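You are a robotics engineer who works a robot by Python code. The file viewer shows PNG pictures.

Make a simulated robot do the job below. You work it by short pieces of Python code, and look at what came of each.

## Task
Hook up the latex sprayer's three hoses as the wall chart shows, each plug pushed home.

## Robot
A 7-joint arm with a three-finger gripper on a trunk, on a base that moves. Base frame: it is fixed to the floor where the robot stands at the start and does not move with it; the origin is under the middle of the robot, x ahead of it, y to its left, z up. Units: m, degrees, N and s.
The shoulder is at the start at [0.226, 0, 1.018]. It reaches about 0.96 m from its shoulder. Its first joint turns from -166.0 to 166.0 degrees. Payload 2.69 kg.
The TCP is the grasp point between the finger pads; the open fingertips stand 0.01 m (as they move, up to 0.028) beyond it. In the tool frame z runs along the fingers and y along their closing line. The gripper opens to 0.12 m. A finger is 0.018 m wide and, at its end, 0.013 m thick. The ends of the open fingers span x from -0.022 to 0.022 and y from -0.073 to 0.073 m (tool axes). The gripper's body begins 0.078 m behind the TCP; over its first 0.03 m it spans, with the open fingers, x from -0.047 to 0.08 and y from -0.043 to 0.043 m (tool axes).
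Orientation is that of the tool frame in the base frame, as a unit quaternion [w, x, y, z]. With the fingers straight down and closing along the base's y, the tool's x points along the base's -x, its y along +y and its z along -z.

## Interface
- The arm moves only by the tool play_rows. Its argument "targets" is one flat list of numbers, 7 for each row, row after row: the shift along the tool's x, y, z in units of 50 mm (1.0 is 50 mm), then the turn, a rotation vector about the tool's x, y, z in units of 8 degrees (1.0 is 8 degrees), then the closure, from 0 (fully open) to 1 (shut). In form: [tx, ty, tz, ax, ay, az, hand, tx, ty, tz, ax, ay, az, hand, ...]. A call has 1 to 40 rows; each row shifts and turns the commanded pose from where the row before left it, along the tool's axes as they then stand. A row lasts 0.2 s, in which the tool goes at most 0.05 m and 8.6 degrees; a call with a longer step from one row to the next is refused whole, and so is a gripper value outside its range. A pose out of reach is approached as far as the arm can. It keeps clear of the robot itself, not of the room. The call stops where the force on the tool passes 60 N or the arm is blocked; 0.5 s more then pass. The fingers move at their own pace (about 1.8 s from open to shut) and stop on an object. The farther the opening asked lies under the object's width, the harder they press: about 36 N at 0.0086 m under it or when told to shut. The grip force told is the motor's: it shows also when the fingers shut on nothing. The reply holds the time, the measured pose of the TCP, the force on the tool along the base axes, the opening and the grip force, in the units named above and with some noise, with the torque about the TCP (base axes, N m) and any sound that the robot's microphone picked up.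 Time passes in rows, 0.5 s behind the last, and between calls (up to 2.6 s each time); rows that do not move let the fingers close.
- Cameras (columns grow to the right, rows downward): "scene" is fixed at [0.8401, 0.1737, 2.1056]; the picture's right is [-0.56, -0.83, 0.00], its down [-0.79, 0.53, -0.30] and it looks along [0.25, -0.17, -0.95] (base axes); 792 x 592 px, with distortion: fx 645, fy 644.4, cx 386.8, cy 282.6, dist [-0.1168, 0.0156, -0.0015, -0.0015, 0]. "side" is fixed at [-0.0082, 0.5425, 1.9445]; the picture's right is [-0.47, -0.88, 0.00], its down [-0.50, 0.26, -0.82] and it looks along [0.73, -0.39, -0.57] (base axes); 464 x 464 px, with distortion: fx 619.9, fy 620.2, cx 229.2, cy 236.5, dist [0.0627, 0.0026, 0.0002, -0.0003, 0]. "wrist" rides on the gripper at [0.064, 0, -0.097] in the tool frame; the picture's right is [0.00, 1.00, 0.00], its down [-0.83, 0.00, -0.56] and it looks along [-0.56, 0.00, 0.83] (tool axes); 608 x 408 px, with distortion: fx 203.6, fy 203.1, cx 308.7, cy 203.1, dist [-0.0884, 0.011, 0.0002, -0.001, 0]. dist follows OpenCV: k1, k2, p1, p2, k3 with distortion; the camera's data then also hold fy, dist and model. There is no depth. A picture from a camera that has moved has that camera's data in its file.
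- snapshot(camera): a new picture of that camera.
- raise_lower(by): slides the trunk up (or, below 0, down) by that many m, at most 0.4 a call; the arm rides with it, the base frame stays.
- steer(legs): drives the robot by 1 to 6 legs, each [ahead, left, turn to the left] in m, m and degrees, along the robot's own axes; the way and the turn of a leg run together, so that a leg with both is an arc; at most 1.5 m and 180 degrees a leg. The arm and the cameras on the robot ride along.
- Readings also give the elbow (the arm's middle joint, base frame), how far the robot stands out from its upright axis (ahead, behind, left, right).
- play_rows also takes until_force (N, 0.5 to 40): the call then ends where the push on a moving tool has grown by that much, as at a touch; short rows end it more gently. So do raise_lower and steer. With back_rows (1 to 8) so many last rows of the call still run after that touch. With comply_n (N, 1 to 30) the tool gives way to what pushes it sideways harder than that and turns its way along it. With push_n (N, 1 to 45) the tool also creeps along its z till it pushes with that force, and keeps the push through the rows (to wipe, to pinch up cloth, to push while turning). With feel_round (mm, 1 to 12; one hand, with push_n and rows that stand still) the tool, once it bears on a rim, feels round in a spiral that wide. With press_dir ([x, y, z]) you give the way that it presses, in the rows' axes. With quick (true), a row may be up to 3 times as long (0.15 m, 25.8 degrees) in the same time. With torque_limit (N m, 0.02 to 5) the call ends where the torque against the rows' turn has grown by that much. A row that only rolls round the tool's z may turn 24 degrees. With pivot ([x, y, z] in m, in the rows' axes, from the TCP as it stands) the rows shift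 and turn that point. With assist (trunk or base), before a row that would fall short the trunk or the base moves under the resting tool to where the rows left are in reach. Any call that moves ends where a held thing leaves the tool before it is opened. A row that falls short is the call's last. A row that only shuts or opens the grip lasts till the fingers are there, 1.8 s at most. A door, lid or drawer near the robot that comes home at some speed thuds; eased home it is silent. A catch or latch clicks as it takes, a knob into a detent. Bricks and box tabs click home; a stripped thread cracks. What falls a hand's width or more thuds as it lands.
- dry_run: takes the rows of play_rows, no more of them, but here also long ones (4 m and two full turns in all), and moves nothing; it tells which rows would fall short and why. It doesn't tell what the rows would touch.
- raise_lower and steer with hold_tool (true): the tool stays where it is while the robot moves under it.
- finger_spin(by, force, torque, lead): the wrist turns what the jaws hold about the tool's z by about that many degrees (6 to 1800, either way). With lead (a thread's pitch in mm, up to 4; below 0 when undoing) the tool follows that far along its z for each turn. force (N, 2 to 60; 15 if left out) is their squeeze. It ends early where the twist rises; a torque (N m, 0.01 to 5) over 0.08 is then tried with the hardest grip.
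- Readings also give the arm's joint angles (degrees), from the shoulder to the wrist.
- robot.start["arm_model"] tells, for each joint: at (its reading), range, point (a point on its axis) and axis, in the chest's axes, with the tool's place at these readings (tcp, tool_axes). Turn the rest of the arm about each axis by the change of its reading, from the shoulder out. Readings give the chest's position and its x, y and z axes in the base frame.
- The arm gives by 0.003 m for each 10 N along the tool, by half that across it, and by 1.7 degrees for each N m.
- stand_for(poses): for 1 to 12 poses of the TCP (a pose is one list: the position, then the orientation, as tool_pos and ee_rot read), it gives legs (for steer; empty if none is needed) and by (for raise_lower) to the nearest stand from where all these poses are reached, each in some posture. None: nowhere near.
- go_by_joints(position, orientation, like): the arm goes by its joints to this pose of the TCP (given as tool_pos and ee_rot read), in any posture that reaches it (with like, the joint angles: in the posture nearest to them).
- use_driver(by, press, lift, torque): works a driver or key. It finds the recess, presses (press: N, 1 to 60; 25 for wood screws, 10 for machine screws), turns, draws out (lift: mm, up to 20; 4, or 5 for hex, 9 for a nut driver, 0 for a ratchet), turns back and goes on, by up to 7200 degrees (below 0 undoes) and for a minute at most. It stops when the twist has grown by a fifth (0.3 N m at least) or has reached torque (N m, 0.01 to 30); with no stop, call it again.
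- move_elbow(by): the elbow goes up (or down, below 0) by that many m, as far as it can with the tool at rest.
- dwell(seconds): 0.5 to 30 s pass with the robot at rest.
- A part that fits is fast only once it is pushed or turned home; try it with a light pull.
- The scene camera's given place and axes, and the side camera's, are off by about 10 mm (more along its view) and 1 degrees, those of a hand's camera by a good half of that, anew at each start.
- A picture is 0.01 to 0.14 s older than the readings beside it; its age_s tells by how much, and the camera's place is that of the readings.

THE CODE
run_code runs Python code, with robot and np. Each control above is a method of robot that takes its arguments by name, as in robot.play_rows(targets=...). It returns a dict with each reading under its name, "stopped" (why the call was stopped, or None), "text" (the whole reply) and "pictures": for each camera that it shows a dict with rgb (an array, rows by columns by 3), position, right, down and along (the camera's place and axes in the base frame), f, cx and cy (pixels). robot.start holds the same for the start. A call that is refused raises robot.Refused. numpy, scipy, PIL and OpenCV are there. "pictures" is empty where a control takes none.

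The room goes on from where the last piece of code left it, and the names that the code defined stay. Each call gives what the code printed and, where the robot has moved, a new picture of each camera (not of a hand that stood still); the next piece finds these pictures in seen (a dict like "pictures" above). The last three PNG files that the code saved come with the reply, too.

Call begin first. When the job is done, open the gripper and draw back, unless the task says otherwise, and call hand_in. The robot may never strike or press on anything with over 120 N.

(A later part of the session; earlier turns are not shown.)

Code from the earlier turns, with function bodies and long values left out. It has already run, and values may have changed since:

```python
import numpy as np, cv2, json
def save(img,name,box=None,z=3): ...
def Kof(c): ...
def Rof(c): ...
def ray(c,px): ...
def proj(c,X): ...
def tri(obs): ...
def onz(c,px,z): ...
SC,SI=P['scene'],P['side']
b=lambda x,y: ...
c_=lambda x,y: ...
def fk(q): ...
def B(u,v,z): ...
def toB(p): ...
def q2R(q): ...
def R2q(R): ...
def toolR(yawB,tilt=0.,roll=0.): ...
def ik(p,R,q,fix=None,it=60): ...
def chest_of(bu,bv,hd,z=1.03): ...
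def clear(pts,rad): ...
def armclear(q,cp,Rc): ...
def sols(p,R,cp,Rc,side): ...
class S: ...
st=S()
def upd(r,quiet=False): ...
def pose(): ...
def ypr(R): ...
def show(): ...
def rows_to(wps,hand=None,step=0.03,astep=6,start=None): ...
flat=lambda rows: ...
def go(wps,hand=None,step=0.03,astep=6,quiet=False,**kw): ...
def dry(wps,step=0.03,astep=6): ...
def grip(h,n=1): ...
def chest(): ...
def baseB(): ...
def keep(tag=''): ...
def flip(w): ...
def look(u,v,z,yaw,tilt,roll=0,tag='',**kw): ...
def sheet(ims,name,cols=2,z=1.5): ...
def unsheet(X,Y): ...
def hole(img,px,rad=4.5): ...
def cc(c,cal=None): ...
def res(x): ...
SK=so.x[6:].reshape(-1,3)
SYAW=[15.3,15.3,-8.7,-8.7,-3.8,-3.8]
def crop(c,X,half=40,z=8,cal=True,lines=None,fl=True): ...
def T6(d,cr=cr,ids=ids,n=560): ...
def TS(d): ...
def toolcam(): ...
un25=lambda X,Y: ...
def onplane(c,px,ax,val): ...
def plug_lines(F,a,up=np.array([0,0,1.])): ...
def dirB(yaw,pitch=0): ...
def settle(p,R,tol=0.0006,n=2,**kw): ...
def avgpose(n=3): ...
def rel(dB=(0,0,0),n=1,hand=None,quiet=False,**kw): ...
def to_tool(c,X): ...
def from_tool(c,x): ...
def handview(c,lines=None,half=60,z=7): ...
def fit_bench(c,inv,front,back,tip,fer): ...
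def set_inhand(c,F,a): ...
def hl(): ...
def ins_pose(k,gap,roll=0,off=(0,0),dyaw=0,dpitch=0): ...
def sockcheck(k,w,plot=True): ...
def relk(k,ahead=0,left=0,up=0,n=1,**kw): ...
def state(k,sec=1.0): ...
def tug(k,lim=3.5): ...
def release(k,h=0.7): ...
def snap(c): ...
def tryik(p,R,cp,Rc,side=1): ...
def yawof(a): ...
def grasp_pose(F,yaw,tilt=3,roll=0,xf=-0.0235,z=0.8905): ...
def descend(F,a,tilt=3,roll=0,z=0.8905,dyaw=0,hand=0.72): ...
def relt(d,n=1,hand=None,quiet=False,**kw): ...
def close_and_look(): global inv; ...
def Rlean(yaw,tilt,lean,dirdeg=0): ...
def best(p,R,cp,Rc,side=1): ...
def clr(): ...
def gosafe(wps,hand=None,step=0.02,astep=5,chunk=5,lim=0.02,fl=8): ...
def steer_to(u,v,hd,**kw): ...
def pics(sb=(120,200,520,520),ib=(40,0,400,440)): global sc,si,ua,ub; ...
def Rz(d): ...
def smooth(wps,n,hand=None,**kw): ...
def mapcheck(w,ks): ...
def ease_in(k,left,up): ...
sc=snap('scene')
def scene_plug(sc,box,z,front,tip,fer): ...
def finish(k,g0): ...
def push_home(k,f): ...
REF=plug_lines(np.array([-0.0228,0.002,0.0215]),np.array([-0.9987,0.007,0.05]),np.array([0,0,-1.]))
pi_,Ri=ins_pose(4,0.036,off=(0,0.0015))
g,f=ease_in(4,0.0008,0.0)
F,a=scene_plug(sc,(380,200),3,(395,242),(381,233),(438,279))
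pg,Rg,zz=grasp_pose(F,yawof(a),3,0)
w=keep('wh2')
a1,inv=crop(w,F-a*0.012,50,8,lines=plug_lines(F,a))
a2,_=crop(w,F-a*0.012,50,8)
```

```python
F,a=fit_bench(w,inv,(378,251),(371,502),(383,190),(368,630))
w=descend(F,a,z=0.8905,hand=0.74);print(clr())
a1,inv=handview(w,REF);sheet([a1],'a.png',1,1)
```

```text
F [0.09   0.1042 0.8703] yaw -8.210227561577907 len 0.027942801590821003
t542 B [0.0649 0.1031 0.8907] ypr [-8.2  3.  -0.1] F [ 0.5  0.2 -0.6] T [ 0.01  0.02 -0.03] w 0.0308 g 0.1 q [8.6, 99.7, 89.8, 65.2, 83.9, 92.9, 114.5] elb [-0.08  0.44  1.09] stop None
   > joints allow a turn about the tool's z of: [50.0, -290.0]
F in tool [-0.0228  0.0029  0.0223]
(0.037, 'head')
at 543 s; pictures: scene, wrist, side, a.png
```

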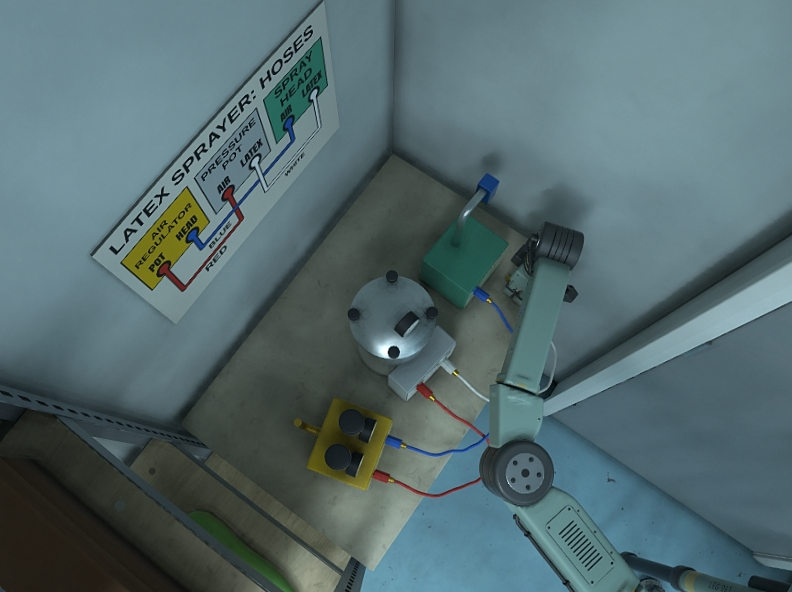

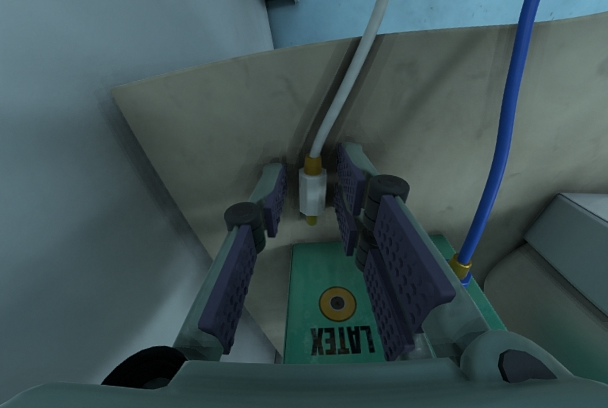

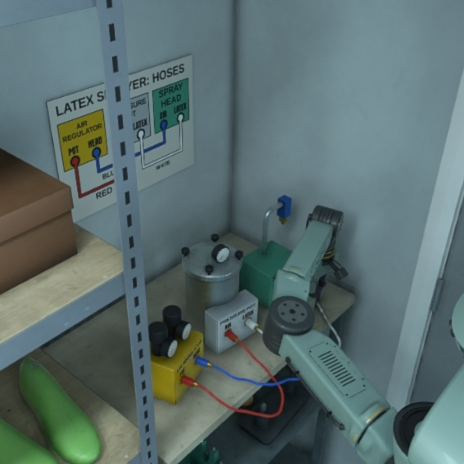

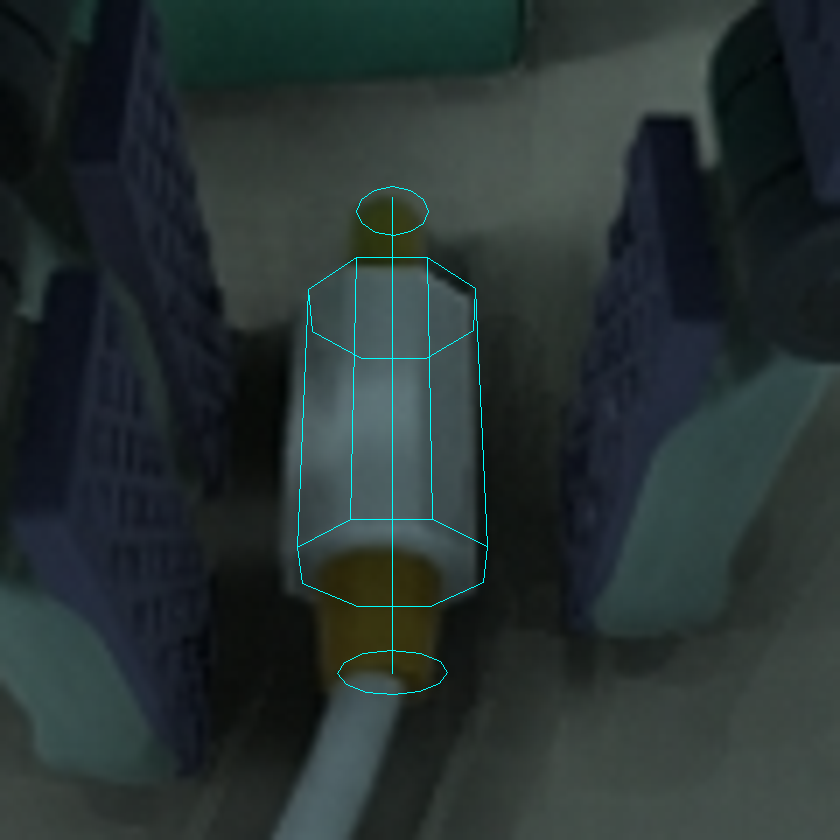

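```python
relt((0.001,0.0008,0.0007),quiet=True)
wc=close_and_look()
```

```text
t544 B [0.0645 0.1039 0.8898] ypr [-8.2  3.  -0.1] F [-0.7 -0.2 -0.7] T [-0.   -0.01 -0.01] w 0.0187 g 0.7 q [8.4, 99.7, 89.8, 65.8, 84.0, 92.8, 114.1] elb [-0.08  0.44  1.1 ] stop None
   > mean force: [-0.14, 0.0, -0.03]
   > joints allow a turn about the tool's z of: [50.0, -290.0]
t545 B [0.0645 0.1039 0.8898] ypr [-8.2  3.  -0.1] F [-0.4  0.1 -0.4] T [ 0.01 -0.01  0.01] w 0.0166 g 35.8 q [8.4, 99.7, 89.8, 65.8, 84.0, 92.8, 114.1] elb [-0.08  0.44  1.1 ] stop None
   > mean force: [-0.27, 0.3, -0.15]
   > joints allow a turn about the tool's z of: [50.0, -290.0]
at 546 s; pictures: scene, wrist, side, a.png
```

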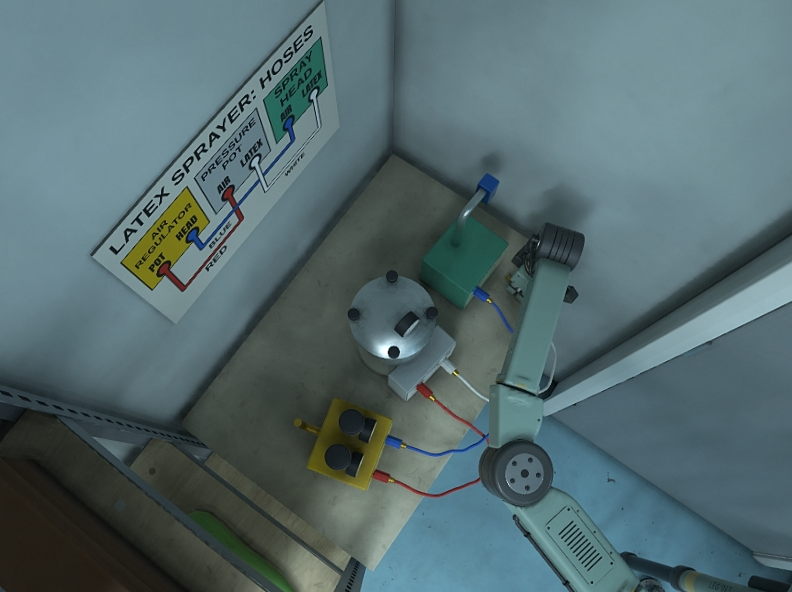

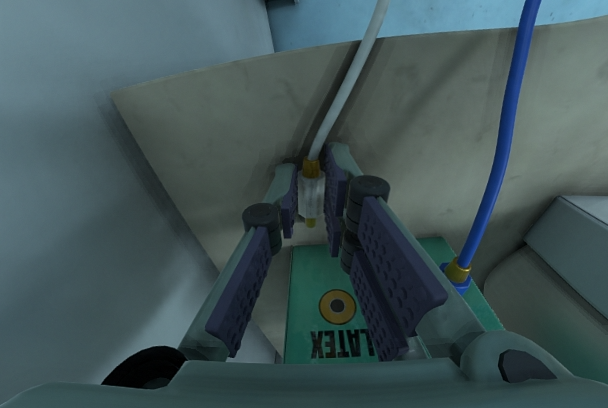

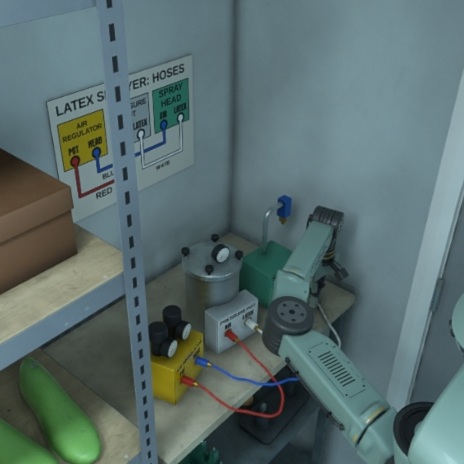

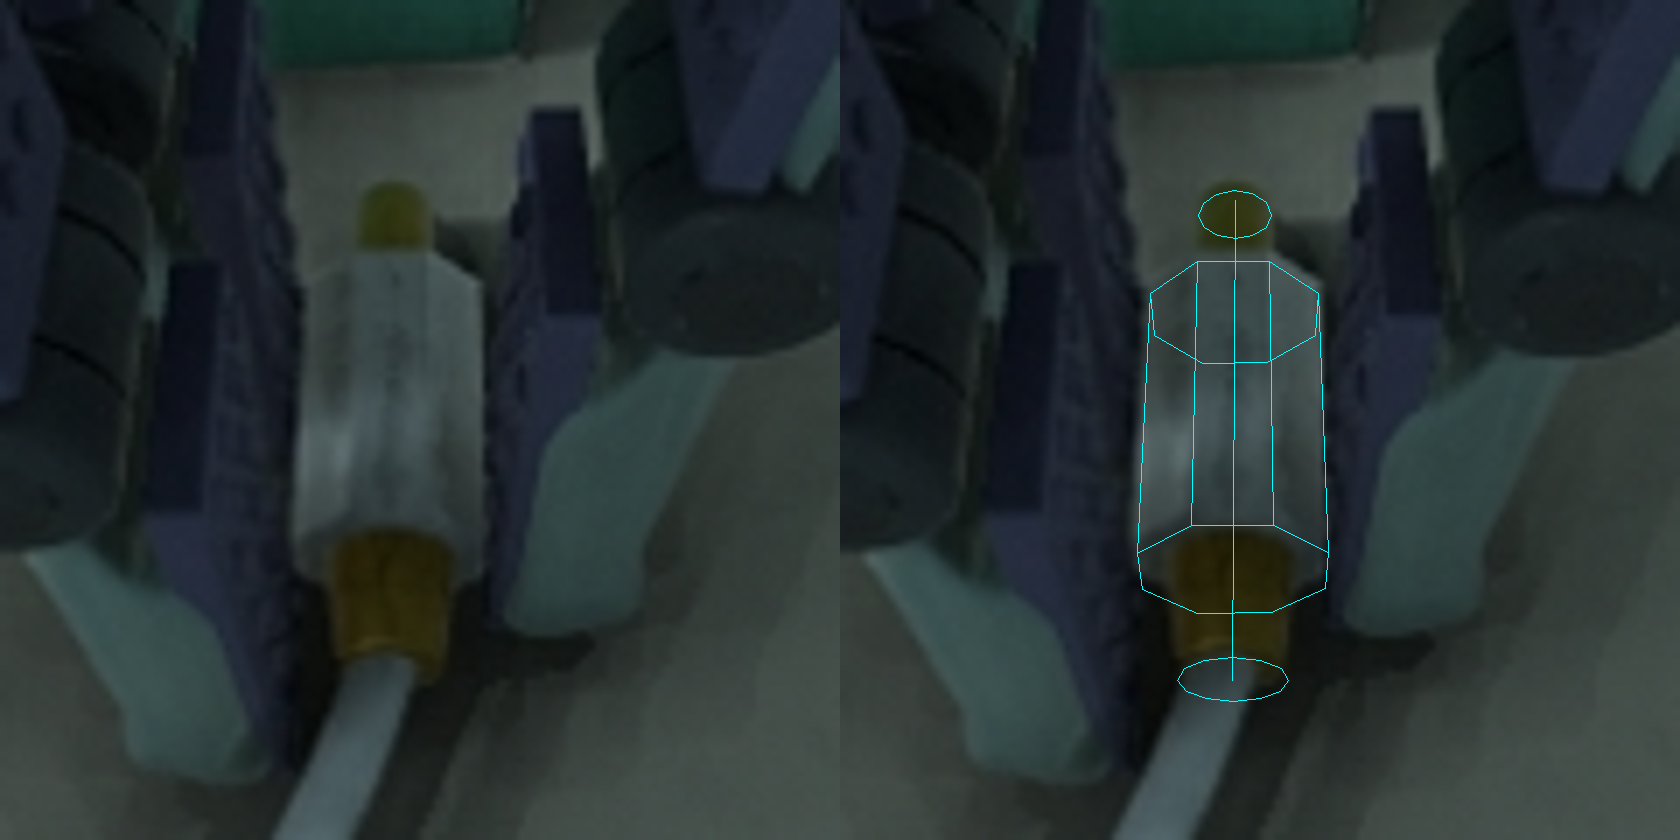

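```python
Fh,ah=fit_bench(wc,inv,(394,250),(393,514),(394,203),(391,668));set_inhand(wc,Fh,ah)
pi_,Ri=ins_pose(6,0.036,off=(0.0005,0.002))
rel((-0.003,0.002,0.035),4,quiet=True)
smooth([(pi_,Ri)],12)
state(6);w=keep('s6pre');sockcheck(6,w)
sheet([handview(w,hl(),70,6)[0],handview(w,None,70,6)[0]],'a.png',2,1)
```

```text
F [0.0879 0.1025 0.8703] yaw -8.033680999906741 len 0.028194942930715432
in hand [-0.0227  0.0018  0.0209] [-0.9986  0.0016  0.0531]
t550 B [0.0737 0.1134 0.9363] ypr [-3.7  3.4 -0.1] F [-0.2  0.2  0.2] T [-0.02  0.01 -0.02] w 0.0166 g 36.1 q [8.7, 103.2, 88.3, 62.5, 82.1, 96.4, 112.4] elb [-0.09  0.44  1.12] stop None
   > joints allow a turn about the tool's z of: [60.0, -290.0]
(0.058, 'head')
gap 0.0342 left -0.0017 up 0.0015 | force along 0.2 left -0.2 up -0.3 | w 0.0166
px pred [311.0752 243.5376] seen [312.1 242.7] r 4.9 | seen-model [ 0.0001  0.0008 -0.0008]
tip->seen socket: ahead 0.0194 left 0.0018 up -0.0011 | model: left 0.0009 up -0.0003 | yaw err 0.2 pitch 0.3
at 551 s; pictures: scene, wrist, side, a.png
```

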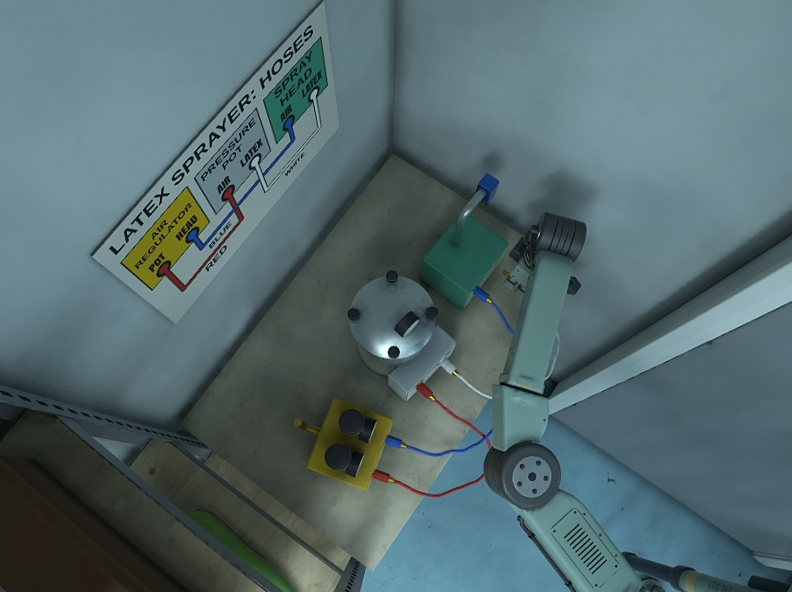

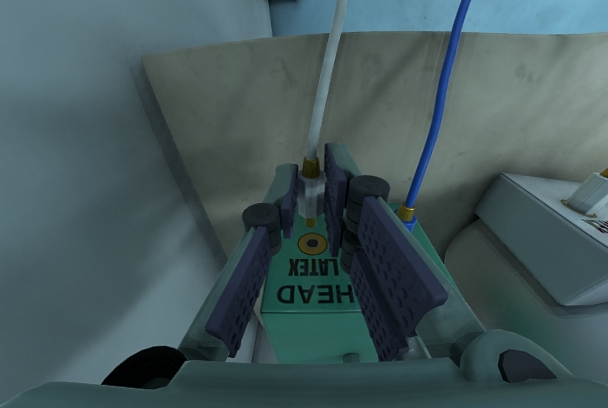

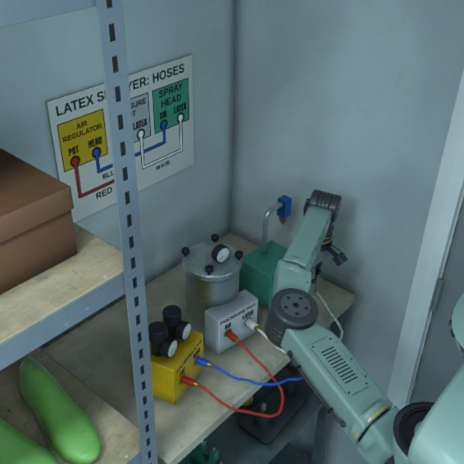

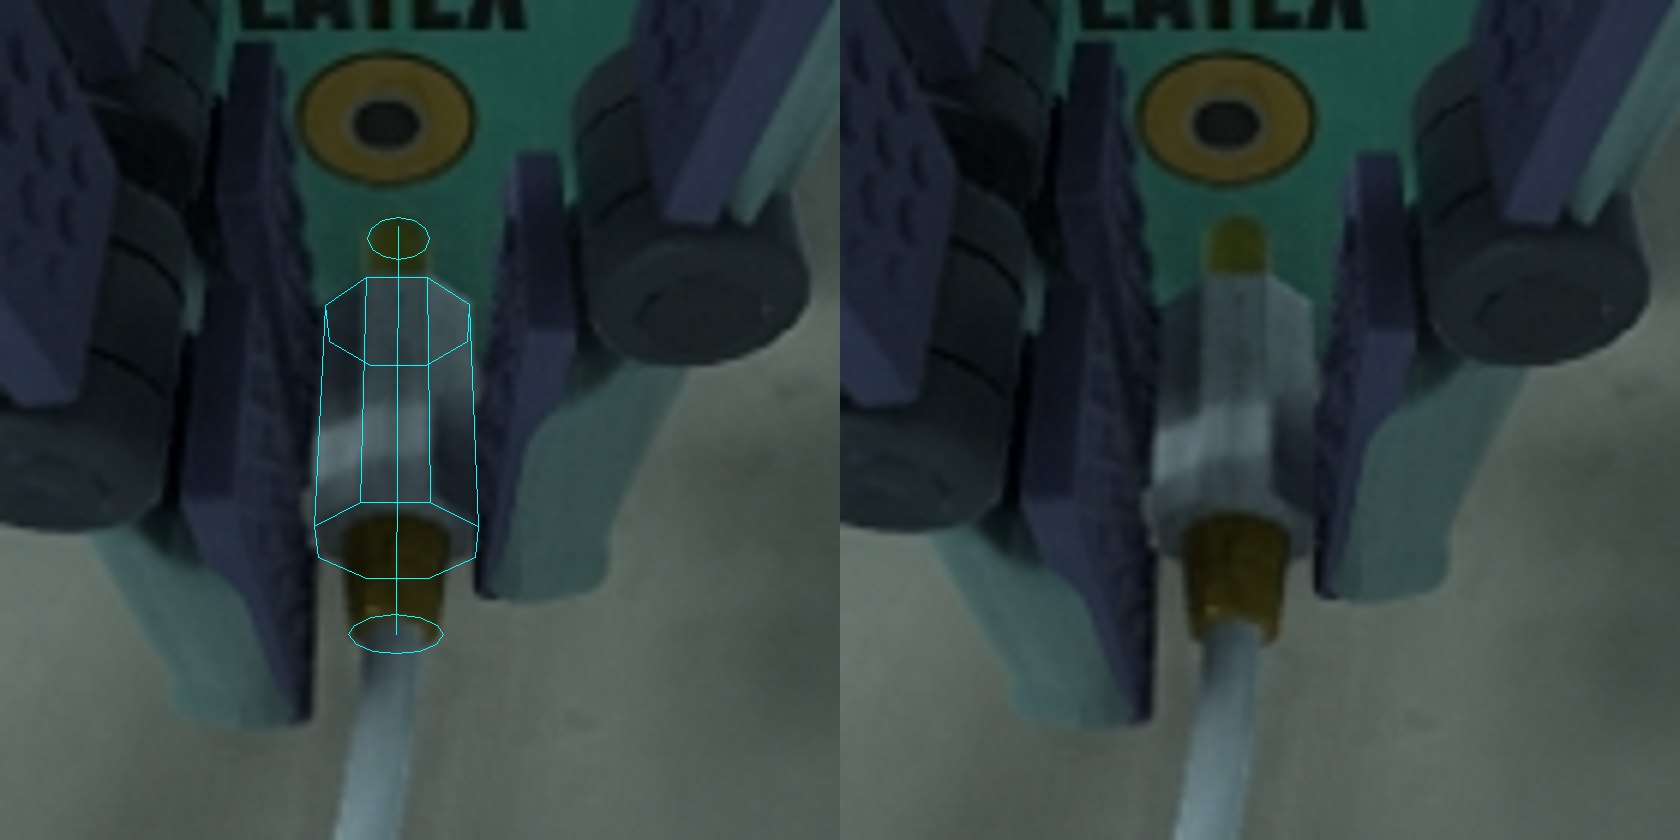

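```python
g,f=ease_in(6,0.0015,0.0004)
if g<0.0085:
    ok=push_home(6,f);print(ok)
```

```text
gap 0.0185 left 0.0011 up 0.0033 | force along -0.1 left -0.4 up -0.3 | w 0.0166
px pred [307.5932 225.4741] seen [308.7 228.4] r 3.5 | seen-model [0.0001 0.0008 0.0031]
tip->seen socket: ahead 0.0027 left -0.0010 up -0.0001 | model: left -0.0018 up -0.0032 | yaw err 0.1 pitch 0.3
t557 B [0.1011 0.1149 0.9366] ypr [-3.8  3.   0. ] F [-0.9 -0.1  0.4] T [-0.01  0.01 -0.03] w 0.0166 g 36.0 q [11.5, 102.9, 89.0, 54.0, 82.7, 96.9, 118.4] elb [-0.09  0.42  1.11] stop stopped in row 15: the force on the tool changed by as much as was asked; the commanded pose now lies on the row's line, as far along as the tool got
   > joints allow a turn about the tool's z of: [50.0, -290.0]
   > stopped in row 15: the force on the tool changed by as much as was asked; the commanded pose now lies on the row's line, as far along as the tool got
gap 0.0072 left 0.0018 up 0.0017 | force along -0.1 left -2.1 up 1.1 | w 0.0166
t563 B [0.1064 0.1132 0.9378] ypr [-3.9  2.1  0.4] F [-13.5   5.2  -1.1] T [0.04 0.24 0.14] w 0.0166 g 35.9 q [13.3, 102.6, 89.5, 49.6, 82.7, 97.8, 120.9] elb [-0.09  0.42  1.11] stop None
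   > joints allow a turn about the tool's z of: [50.0, -290.0]
   > heard: snap
gap 0.0020 left 0.0004 up 0.0026 | force along -15.0 left 3.6 up -0.2 | w 0.0166
gap 0.0019 left 0.0005 up 0.0026 | force along -3.2 left 0.4 up 0.4 | w 0.0166
gap 0.0021 left 0.0006 up 0.0025 | force along -0.9 left -0.3 up -2.1 | w 0.0166
gap 0.0020 left 0.0004 up 0.0026 | force along -2.8 left 1.9 up -0.7 | w 0.0166
gap 0.0020 left 0.0004 up 0.0026 | force along 1.6 left 1.6 up -0.5 | w 0.0166
gap 0.0020 left 0.0005 up 0.0025 | force along 3.9 left -0.7 up -0.3 | w 0.0166
gap 0.0013 left 0.0006 up 0.0020 | force along 5.1 left 0.0 up -0.2 | w 0.0166
gap 0.0013 left 0.0007 up 0.0020 | force along 0.3 left 1.1 up -2.0 | w 0.0166
t573 B [0.1068 0.1131 0.9375] ypr [-3.9  2.9  0.1] F [-1.3 -1.2 -0.4] T [0.03 0.01 0.01] w 0.0325 g 0.0 q [12.5, 102.8, 89.2, 51.5, 82.9, 97.2, 119.8] elb [-0.09  0.42  1.12] stop None
   > mean force: [-0.36, 0.54, -0.57]
   > joints allow a turn about the tool's z of: [50.0, -290.0]
t575 B [0.0905 0.1149 0.9824] ypr [-3.8  2.8  0. ] F [0.3 0.7 0. ] T [-0.02  0.03 -0.01] w 0.0325 g 0.0 q [12.1, 106.4, 87.4, 52.7, 81.0, 100.6, 118.3] elb [-0.1   0.42  1.14] stop None
   > joints allow a turn about the tool's z of: [50.0, -290.0]
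True
at 575 s; pictures: scene, wrist, side, a.png
```

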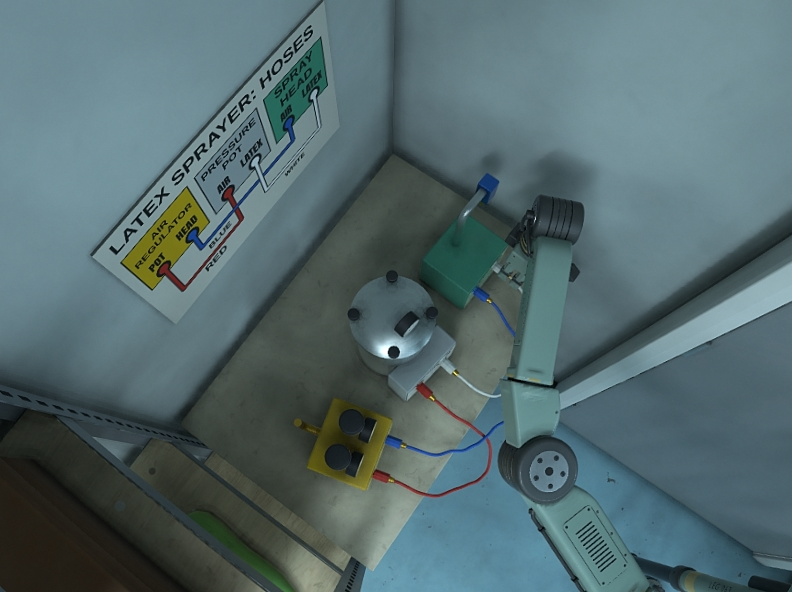

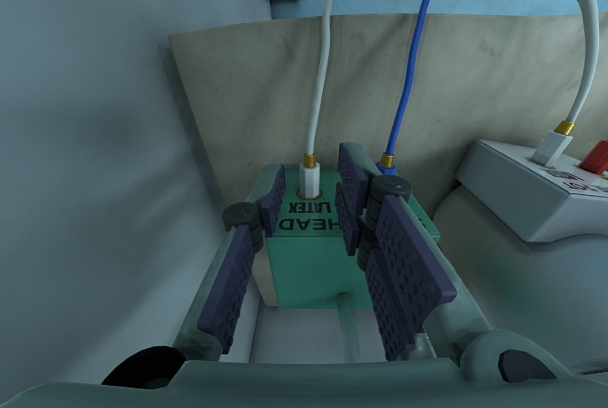

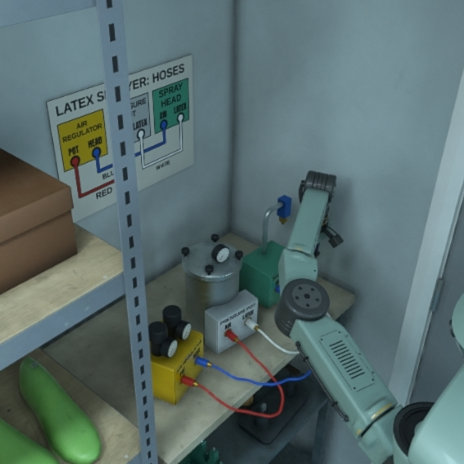

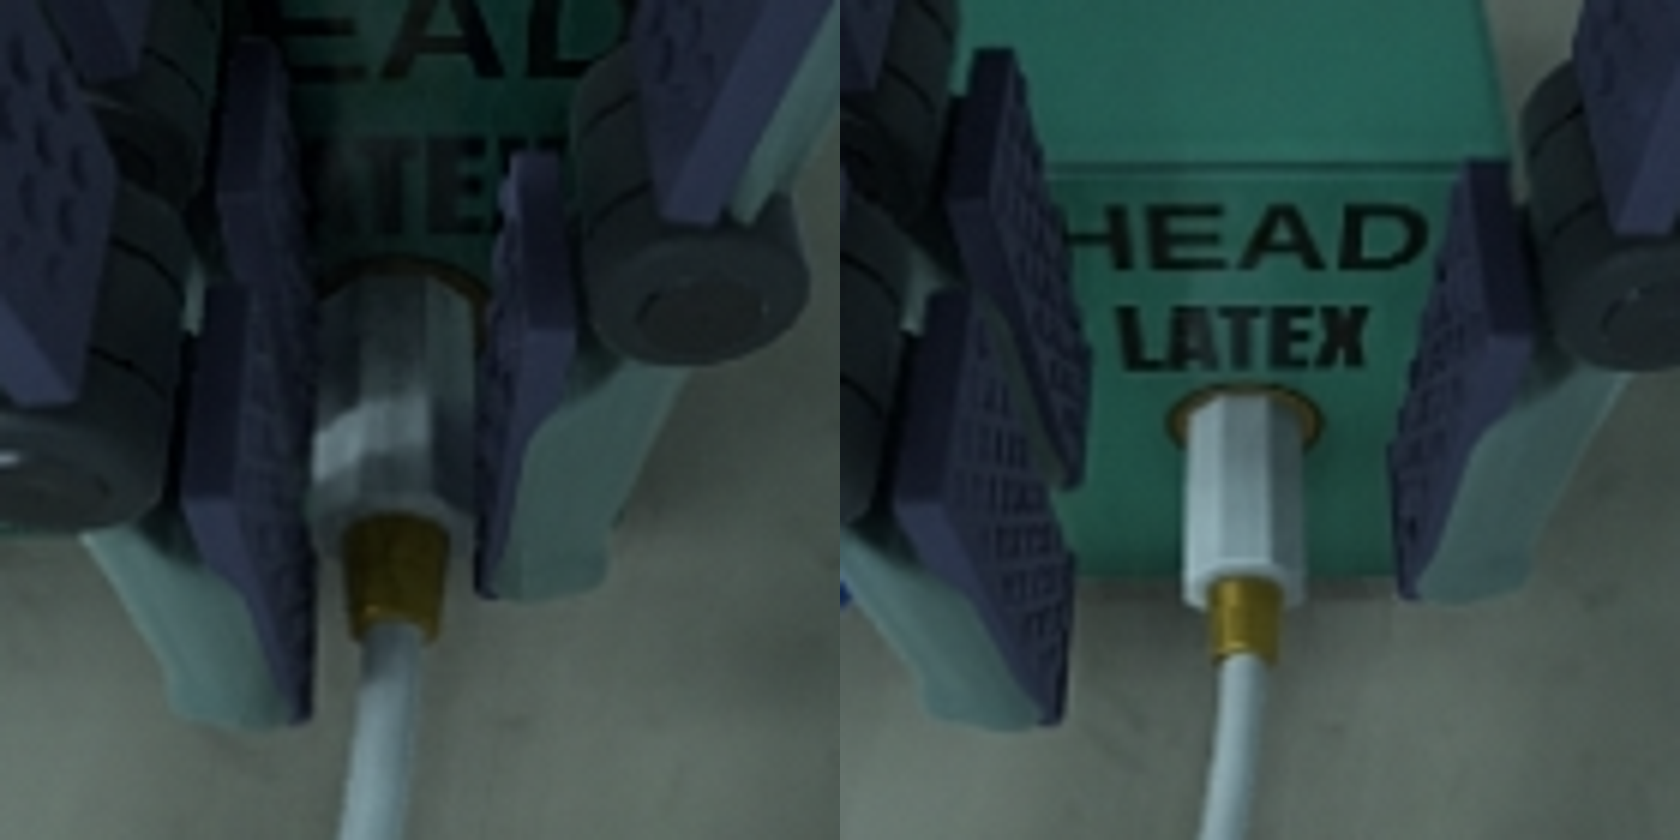

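```python
ims=[]
gosafe([(B(0.07,0.14,1.02),toolR(10,5))],chunk=6)
for ks,(u,v,yaw) in {(6,5):(0.085,0.17,86),(4,3):(0.068,0.385,81),(2,1):(0.05,0.55,100)}.items():
    ok=gosafe([(B(u,v,1.015),toolR(yaw,5))],chunk=10,astep=6)
    if not ok: break
    avgpose(1);w=keep('insp')
    for k in ks:
        n=dirB(SYAW[k-1]);a1,_=crop(w,SK[k-1]-n*0.012,36,8);ims.append(cv2.convertScaleAbs(a1,alpha=1.4))
sheet(ims,'a.png',3,1)
```

```text
[0.07  0.138 1.02 ] [  7. 111.  86.  62.  79. 102. 100.] elb [-0.09  0.46  1.16] (0.084, 'noz') F 0.1
   [0.08  0.163 1.014] [  7. 112.  90.  58.  75. 105.  46.] elb [-0.1   0.45  1.17] (0.065, 'noz') F 0.8
   [0.085 0.171 1.014] [  7. 112.  91.  56.  74. 106.  30.] elb [-0.1   0.45  1.17] (0.058, 'noz') F 0.5
   [0.067 0.367 1.016] [-28. 113.  81.  88.  70. 103.  34.] elb [-0.12  0.65  1.18] (0.032, 'pot') F 0.8
   [0.065 0.385 1.016] [-31. 113.  80.  91.  70. 103.  36.] elb [-0.12  0.67  1.18] (0.034, 'pot') F 0.6
   [0.054 0.55  1.016] [-53. 112.  76.  97.  69. 104.  32.] elb [-0.2   0.77  1.18] (0.039, 'shelf') F 0.6
at 586 s; pictures: scene, wrist, side, a.png
```

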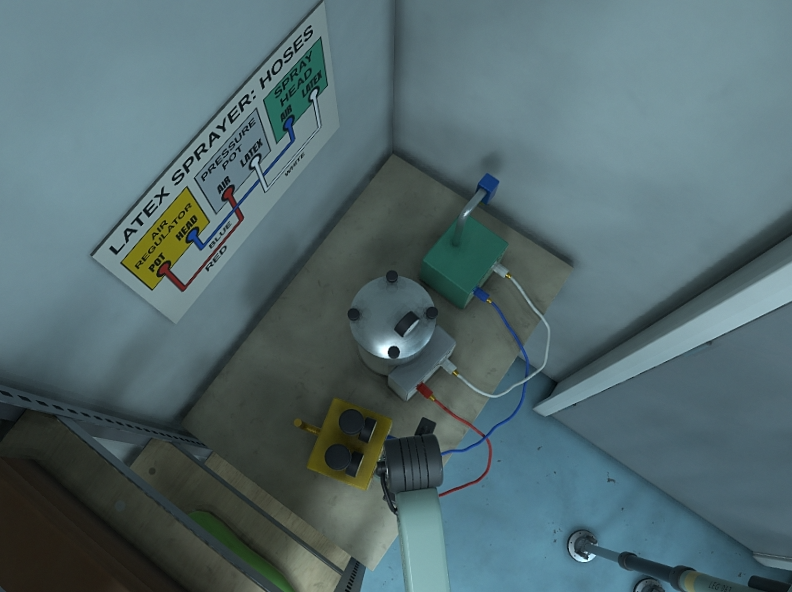

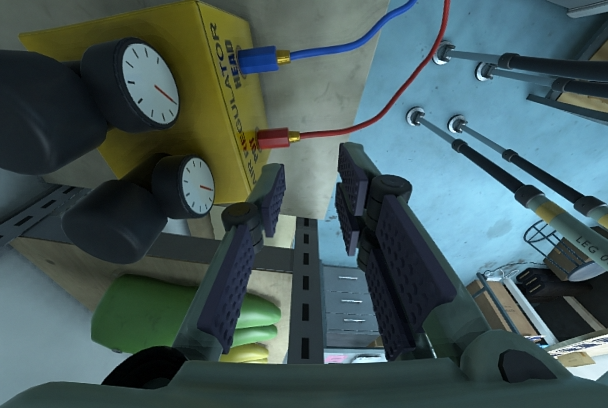

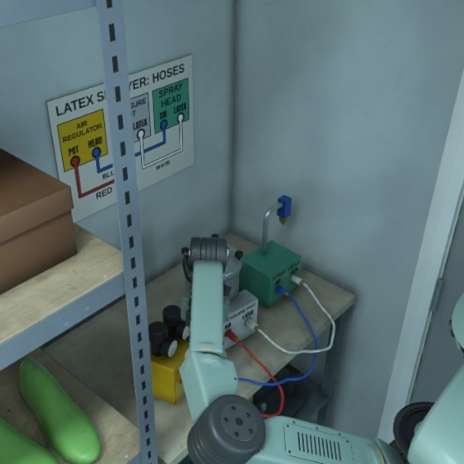

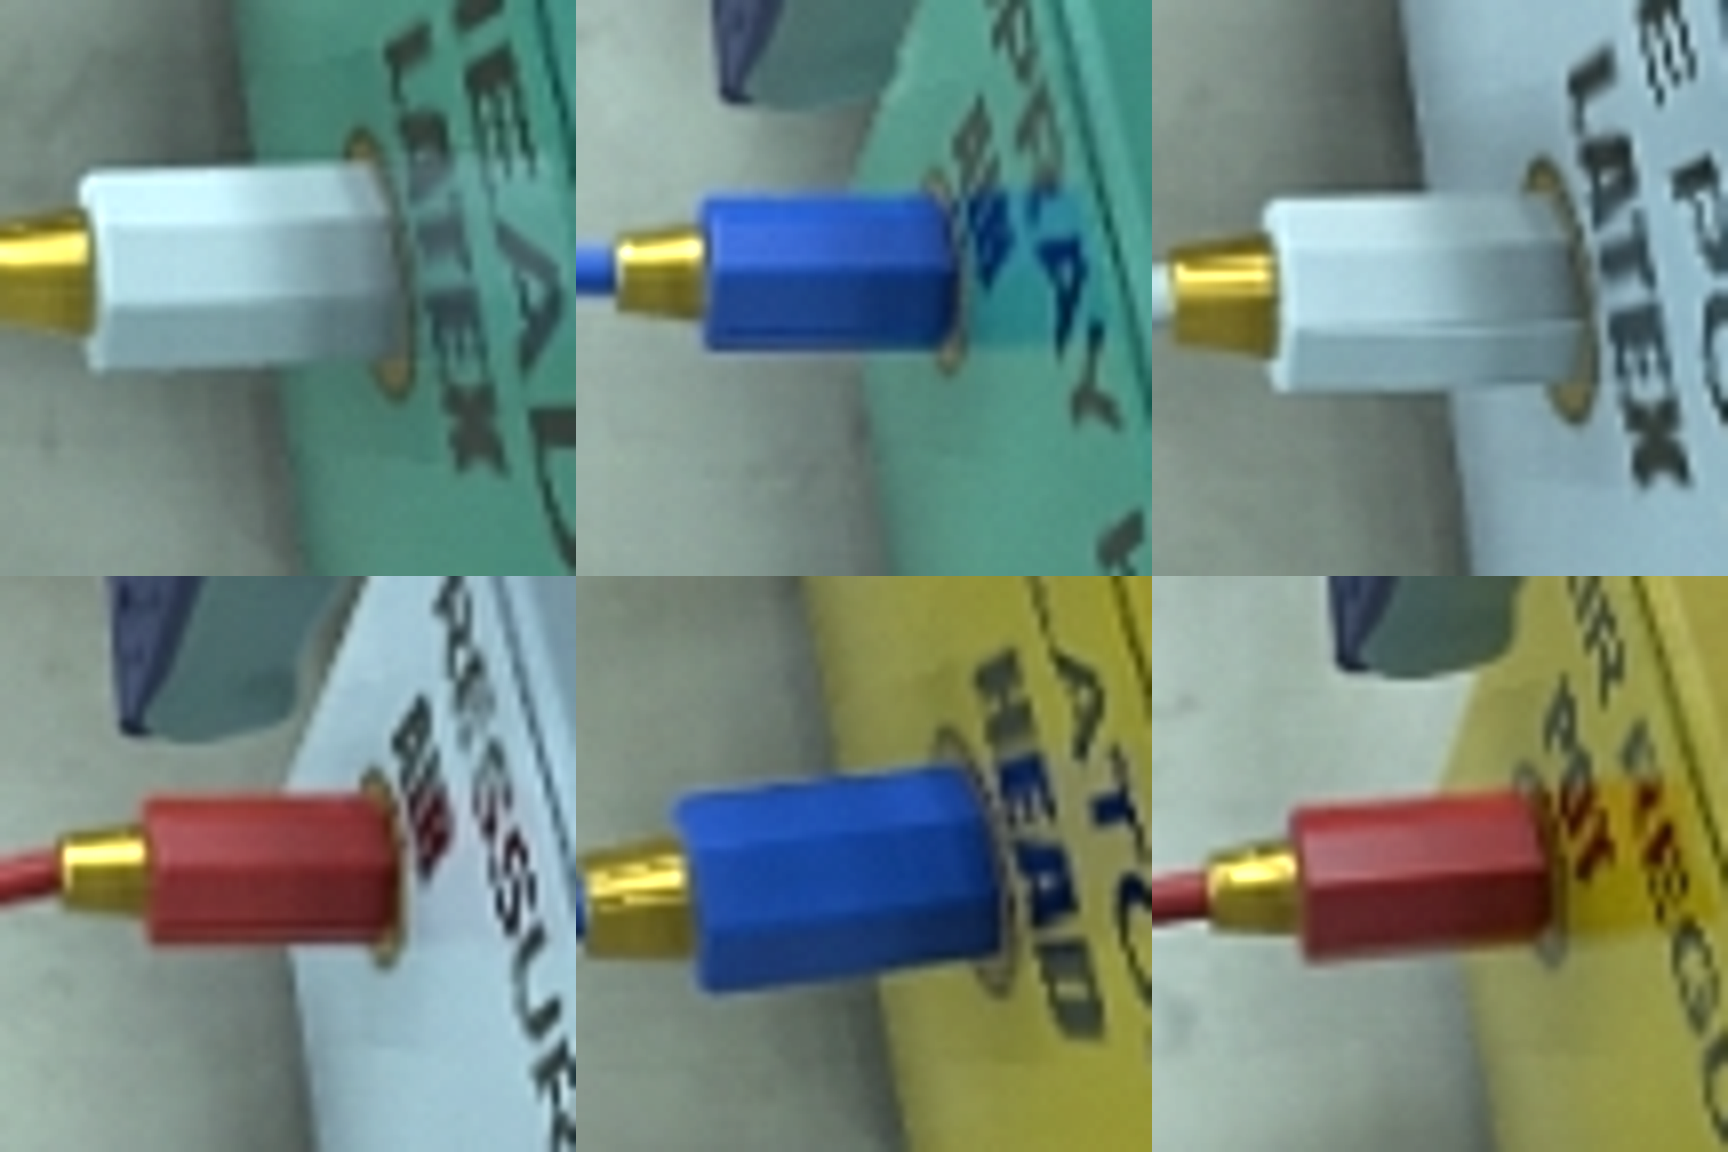

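```python
ok=gosafe([(B(0.0,0.52,1.07),toolR(60,15)),(B(-0.06,0.45,1.10),toolR(0,25))],chunk=8,astep=6)
grip(0.0,2)
steer_to(-0.80,0.56,baseB()[1])
r=upd(robot.dwell(seconds=3))
sc=snap('scene');si=snap('side');w=keep('final')
bx=(170,140,590,580)
two=np.hstack([SC['rgb'][140:580,170:590],sc['rgb'][140:580,170:590]]);save(two,'a.png',None,2.2)
save(si['rgb'],'b.png',(30,40,400,440),3);save(flip(w),'c.png',None,2.5)
print([l['clock'] for l in st.log if 'heard' in l['text']],[x for l in st.log for x in l['text'].split('\n') if 'heard' in x])
print('max force read',max(np.linalg.norm(l['force']) for l in st.log))
```

```text
[-0.006  0.514  1.072] [-54. 115.  64. 110.  71. 110.  64.] elb [-0.21  0.77  1.2 ] (0.099, 'shelf') F 0.3
   [-0.048  0.464  1.093] [-54. 110.  51. 123.  75. 107.  94.] elb [-0.21  0.78  1.17] (0.124, 'shelf') F 0.7
   [-0.059  0.45   1.099] [-55. 111.  49. 125.  73. 103. 103.] elb [-0.22  0.79  1.18] (0.135, 'shelf') F 0.3
t593 B [-0.0594  0.4503  1.0992] ypr [-0.3 24.6 -0.3] F [-0.7  0.4 -0.5] T [-0.01  0.01  0.03] w 0.1204 g 0.0 q [-55.4, 110.6, 48.7, 125.1, 72.8, 103.1, 102.8] elb [-0.22  0.79  1.18] stop None
   > mean force: [-0.16, -0.2, 0.02]
   > joints allow a turn about the tool's z of: [70.0, -110.0]
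t595 B [-0.2026  0.4838  1.0991] ypr [-0.1 24.7 -0.4] F [ 0.7 -0.7  0.2] T [-0.04  0.01  0.02] w 0.1204 g 0.0 q [-55.4, 110.6, 48.7, 125.1, 72.8, 103.1, 102.8] elb [-0.36  0.82  1.18] stop None
base (array([-0.7917,  0.5593]), 0.09999999999999787) (0.27, 'shelf')
t598 B [-0.2029  0.4839  1.0989] ypr [-0.  24.7 -0.4] F [-0.3 -0.1 -0.7] T [0.01 0.01 0.02] w 0.1204 g 0.1 q [-55.4, 110.6, 48.7, 125.1, 72.8, 103.1, 102.8] elb [-0.36  0.82  1.18] stop None
   > mean force: [-0.1, -0.12, 0.1]
[78.5, 124.7, 302.3, 355.9, 519.0, 562.8] ['heard: snap', 'heard: snap', 'heard: snap', 'heard: snap', 'heard: snap', 'heard: snap']
max force read 17.768230075052493
at 598 s; pictures: scene, wrist, side, a.png, b.png, c.png
```

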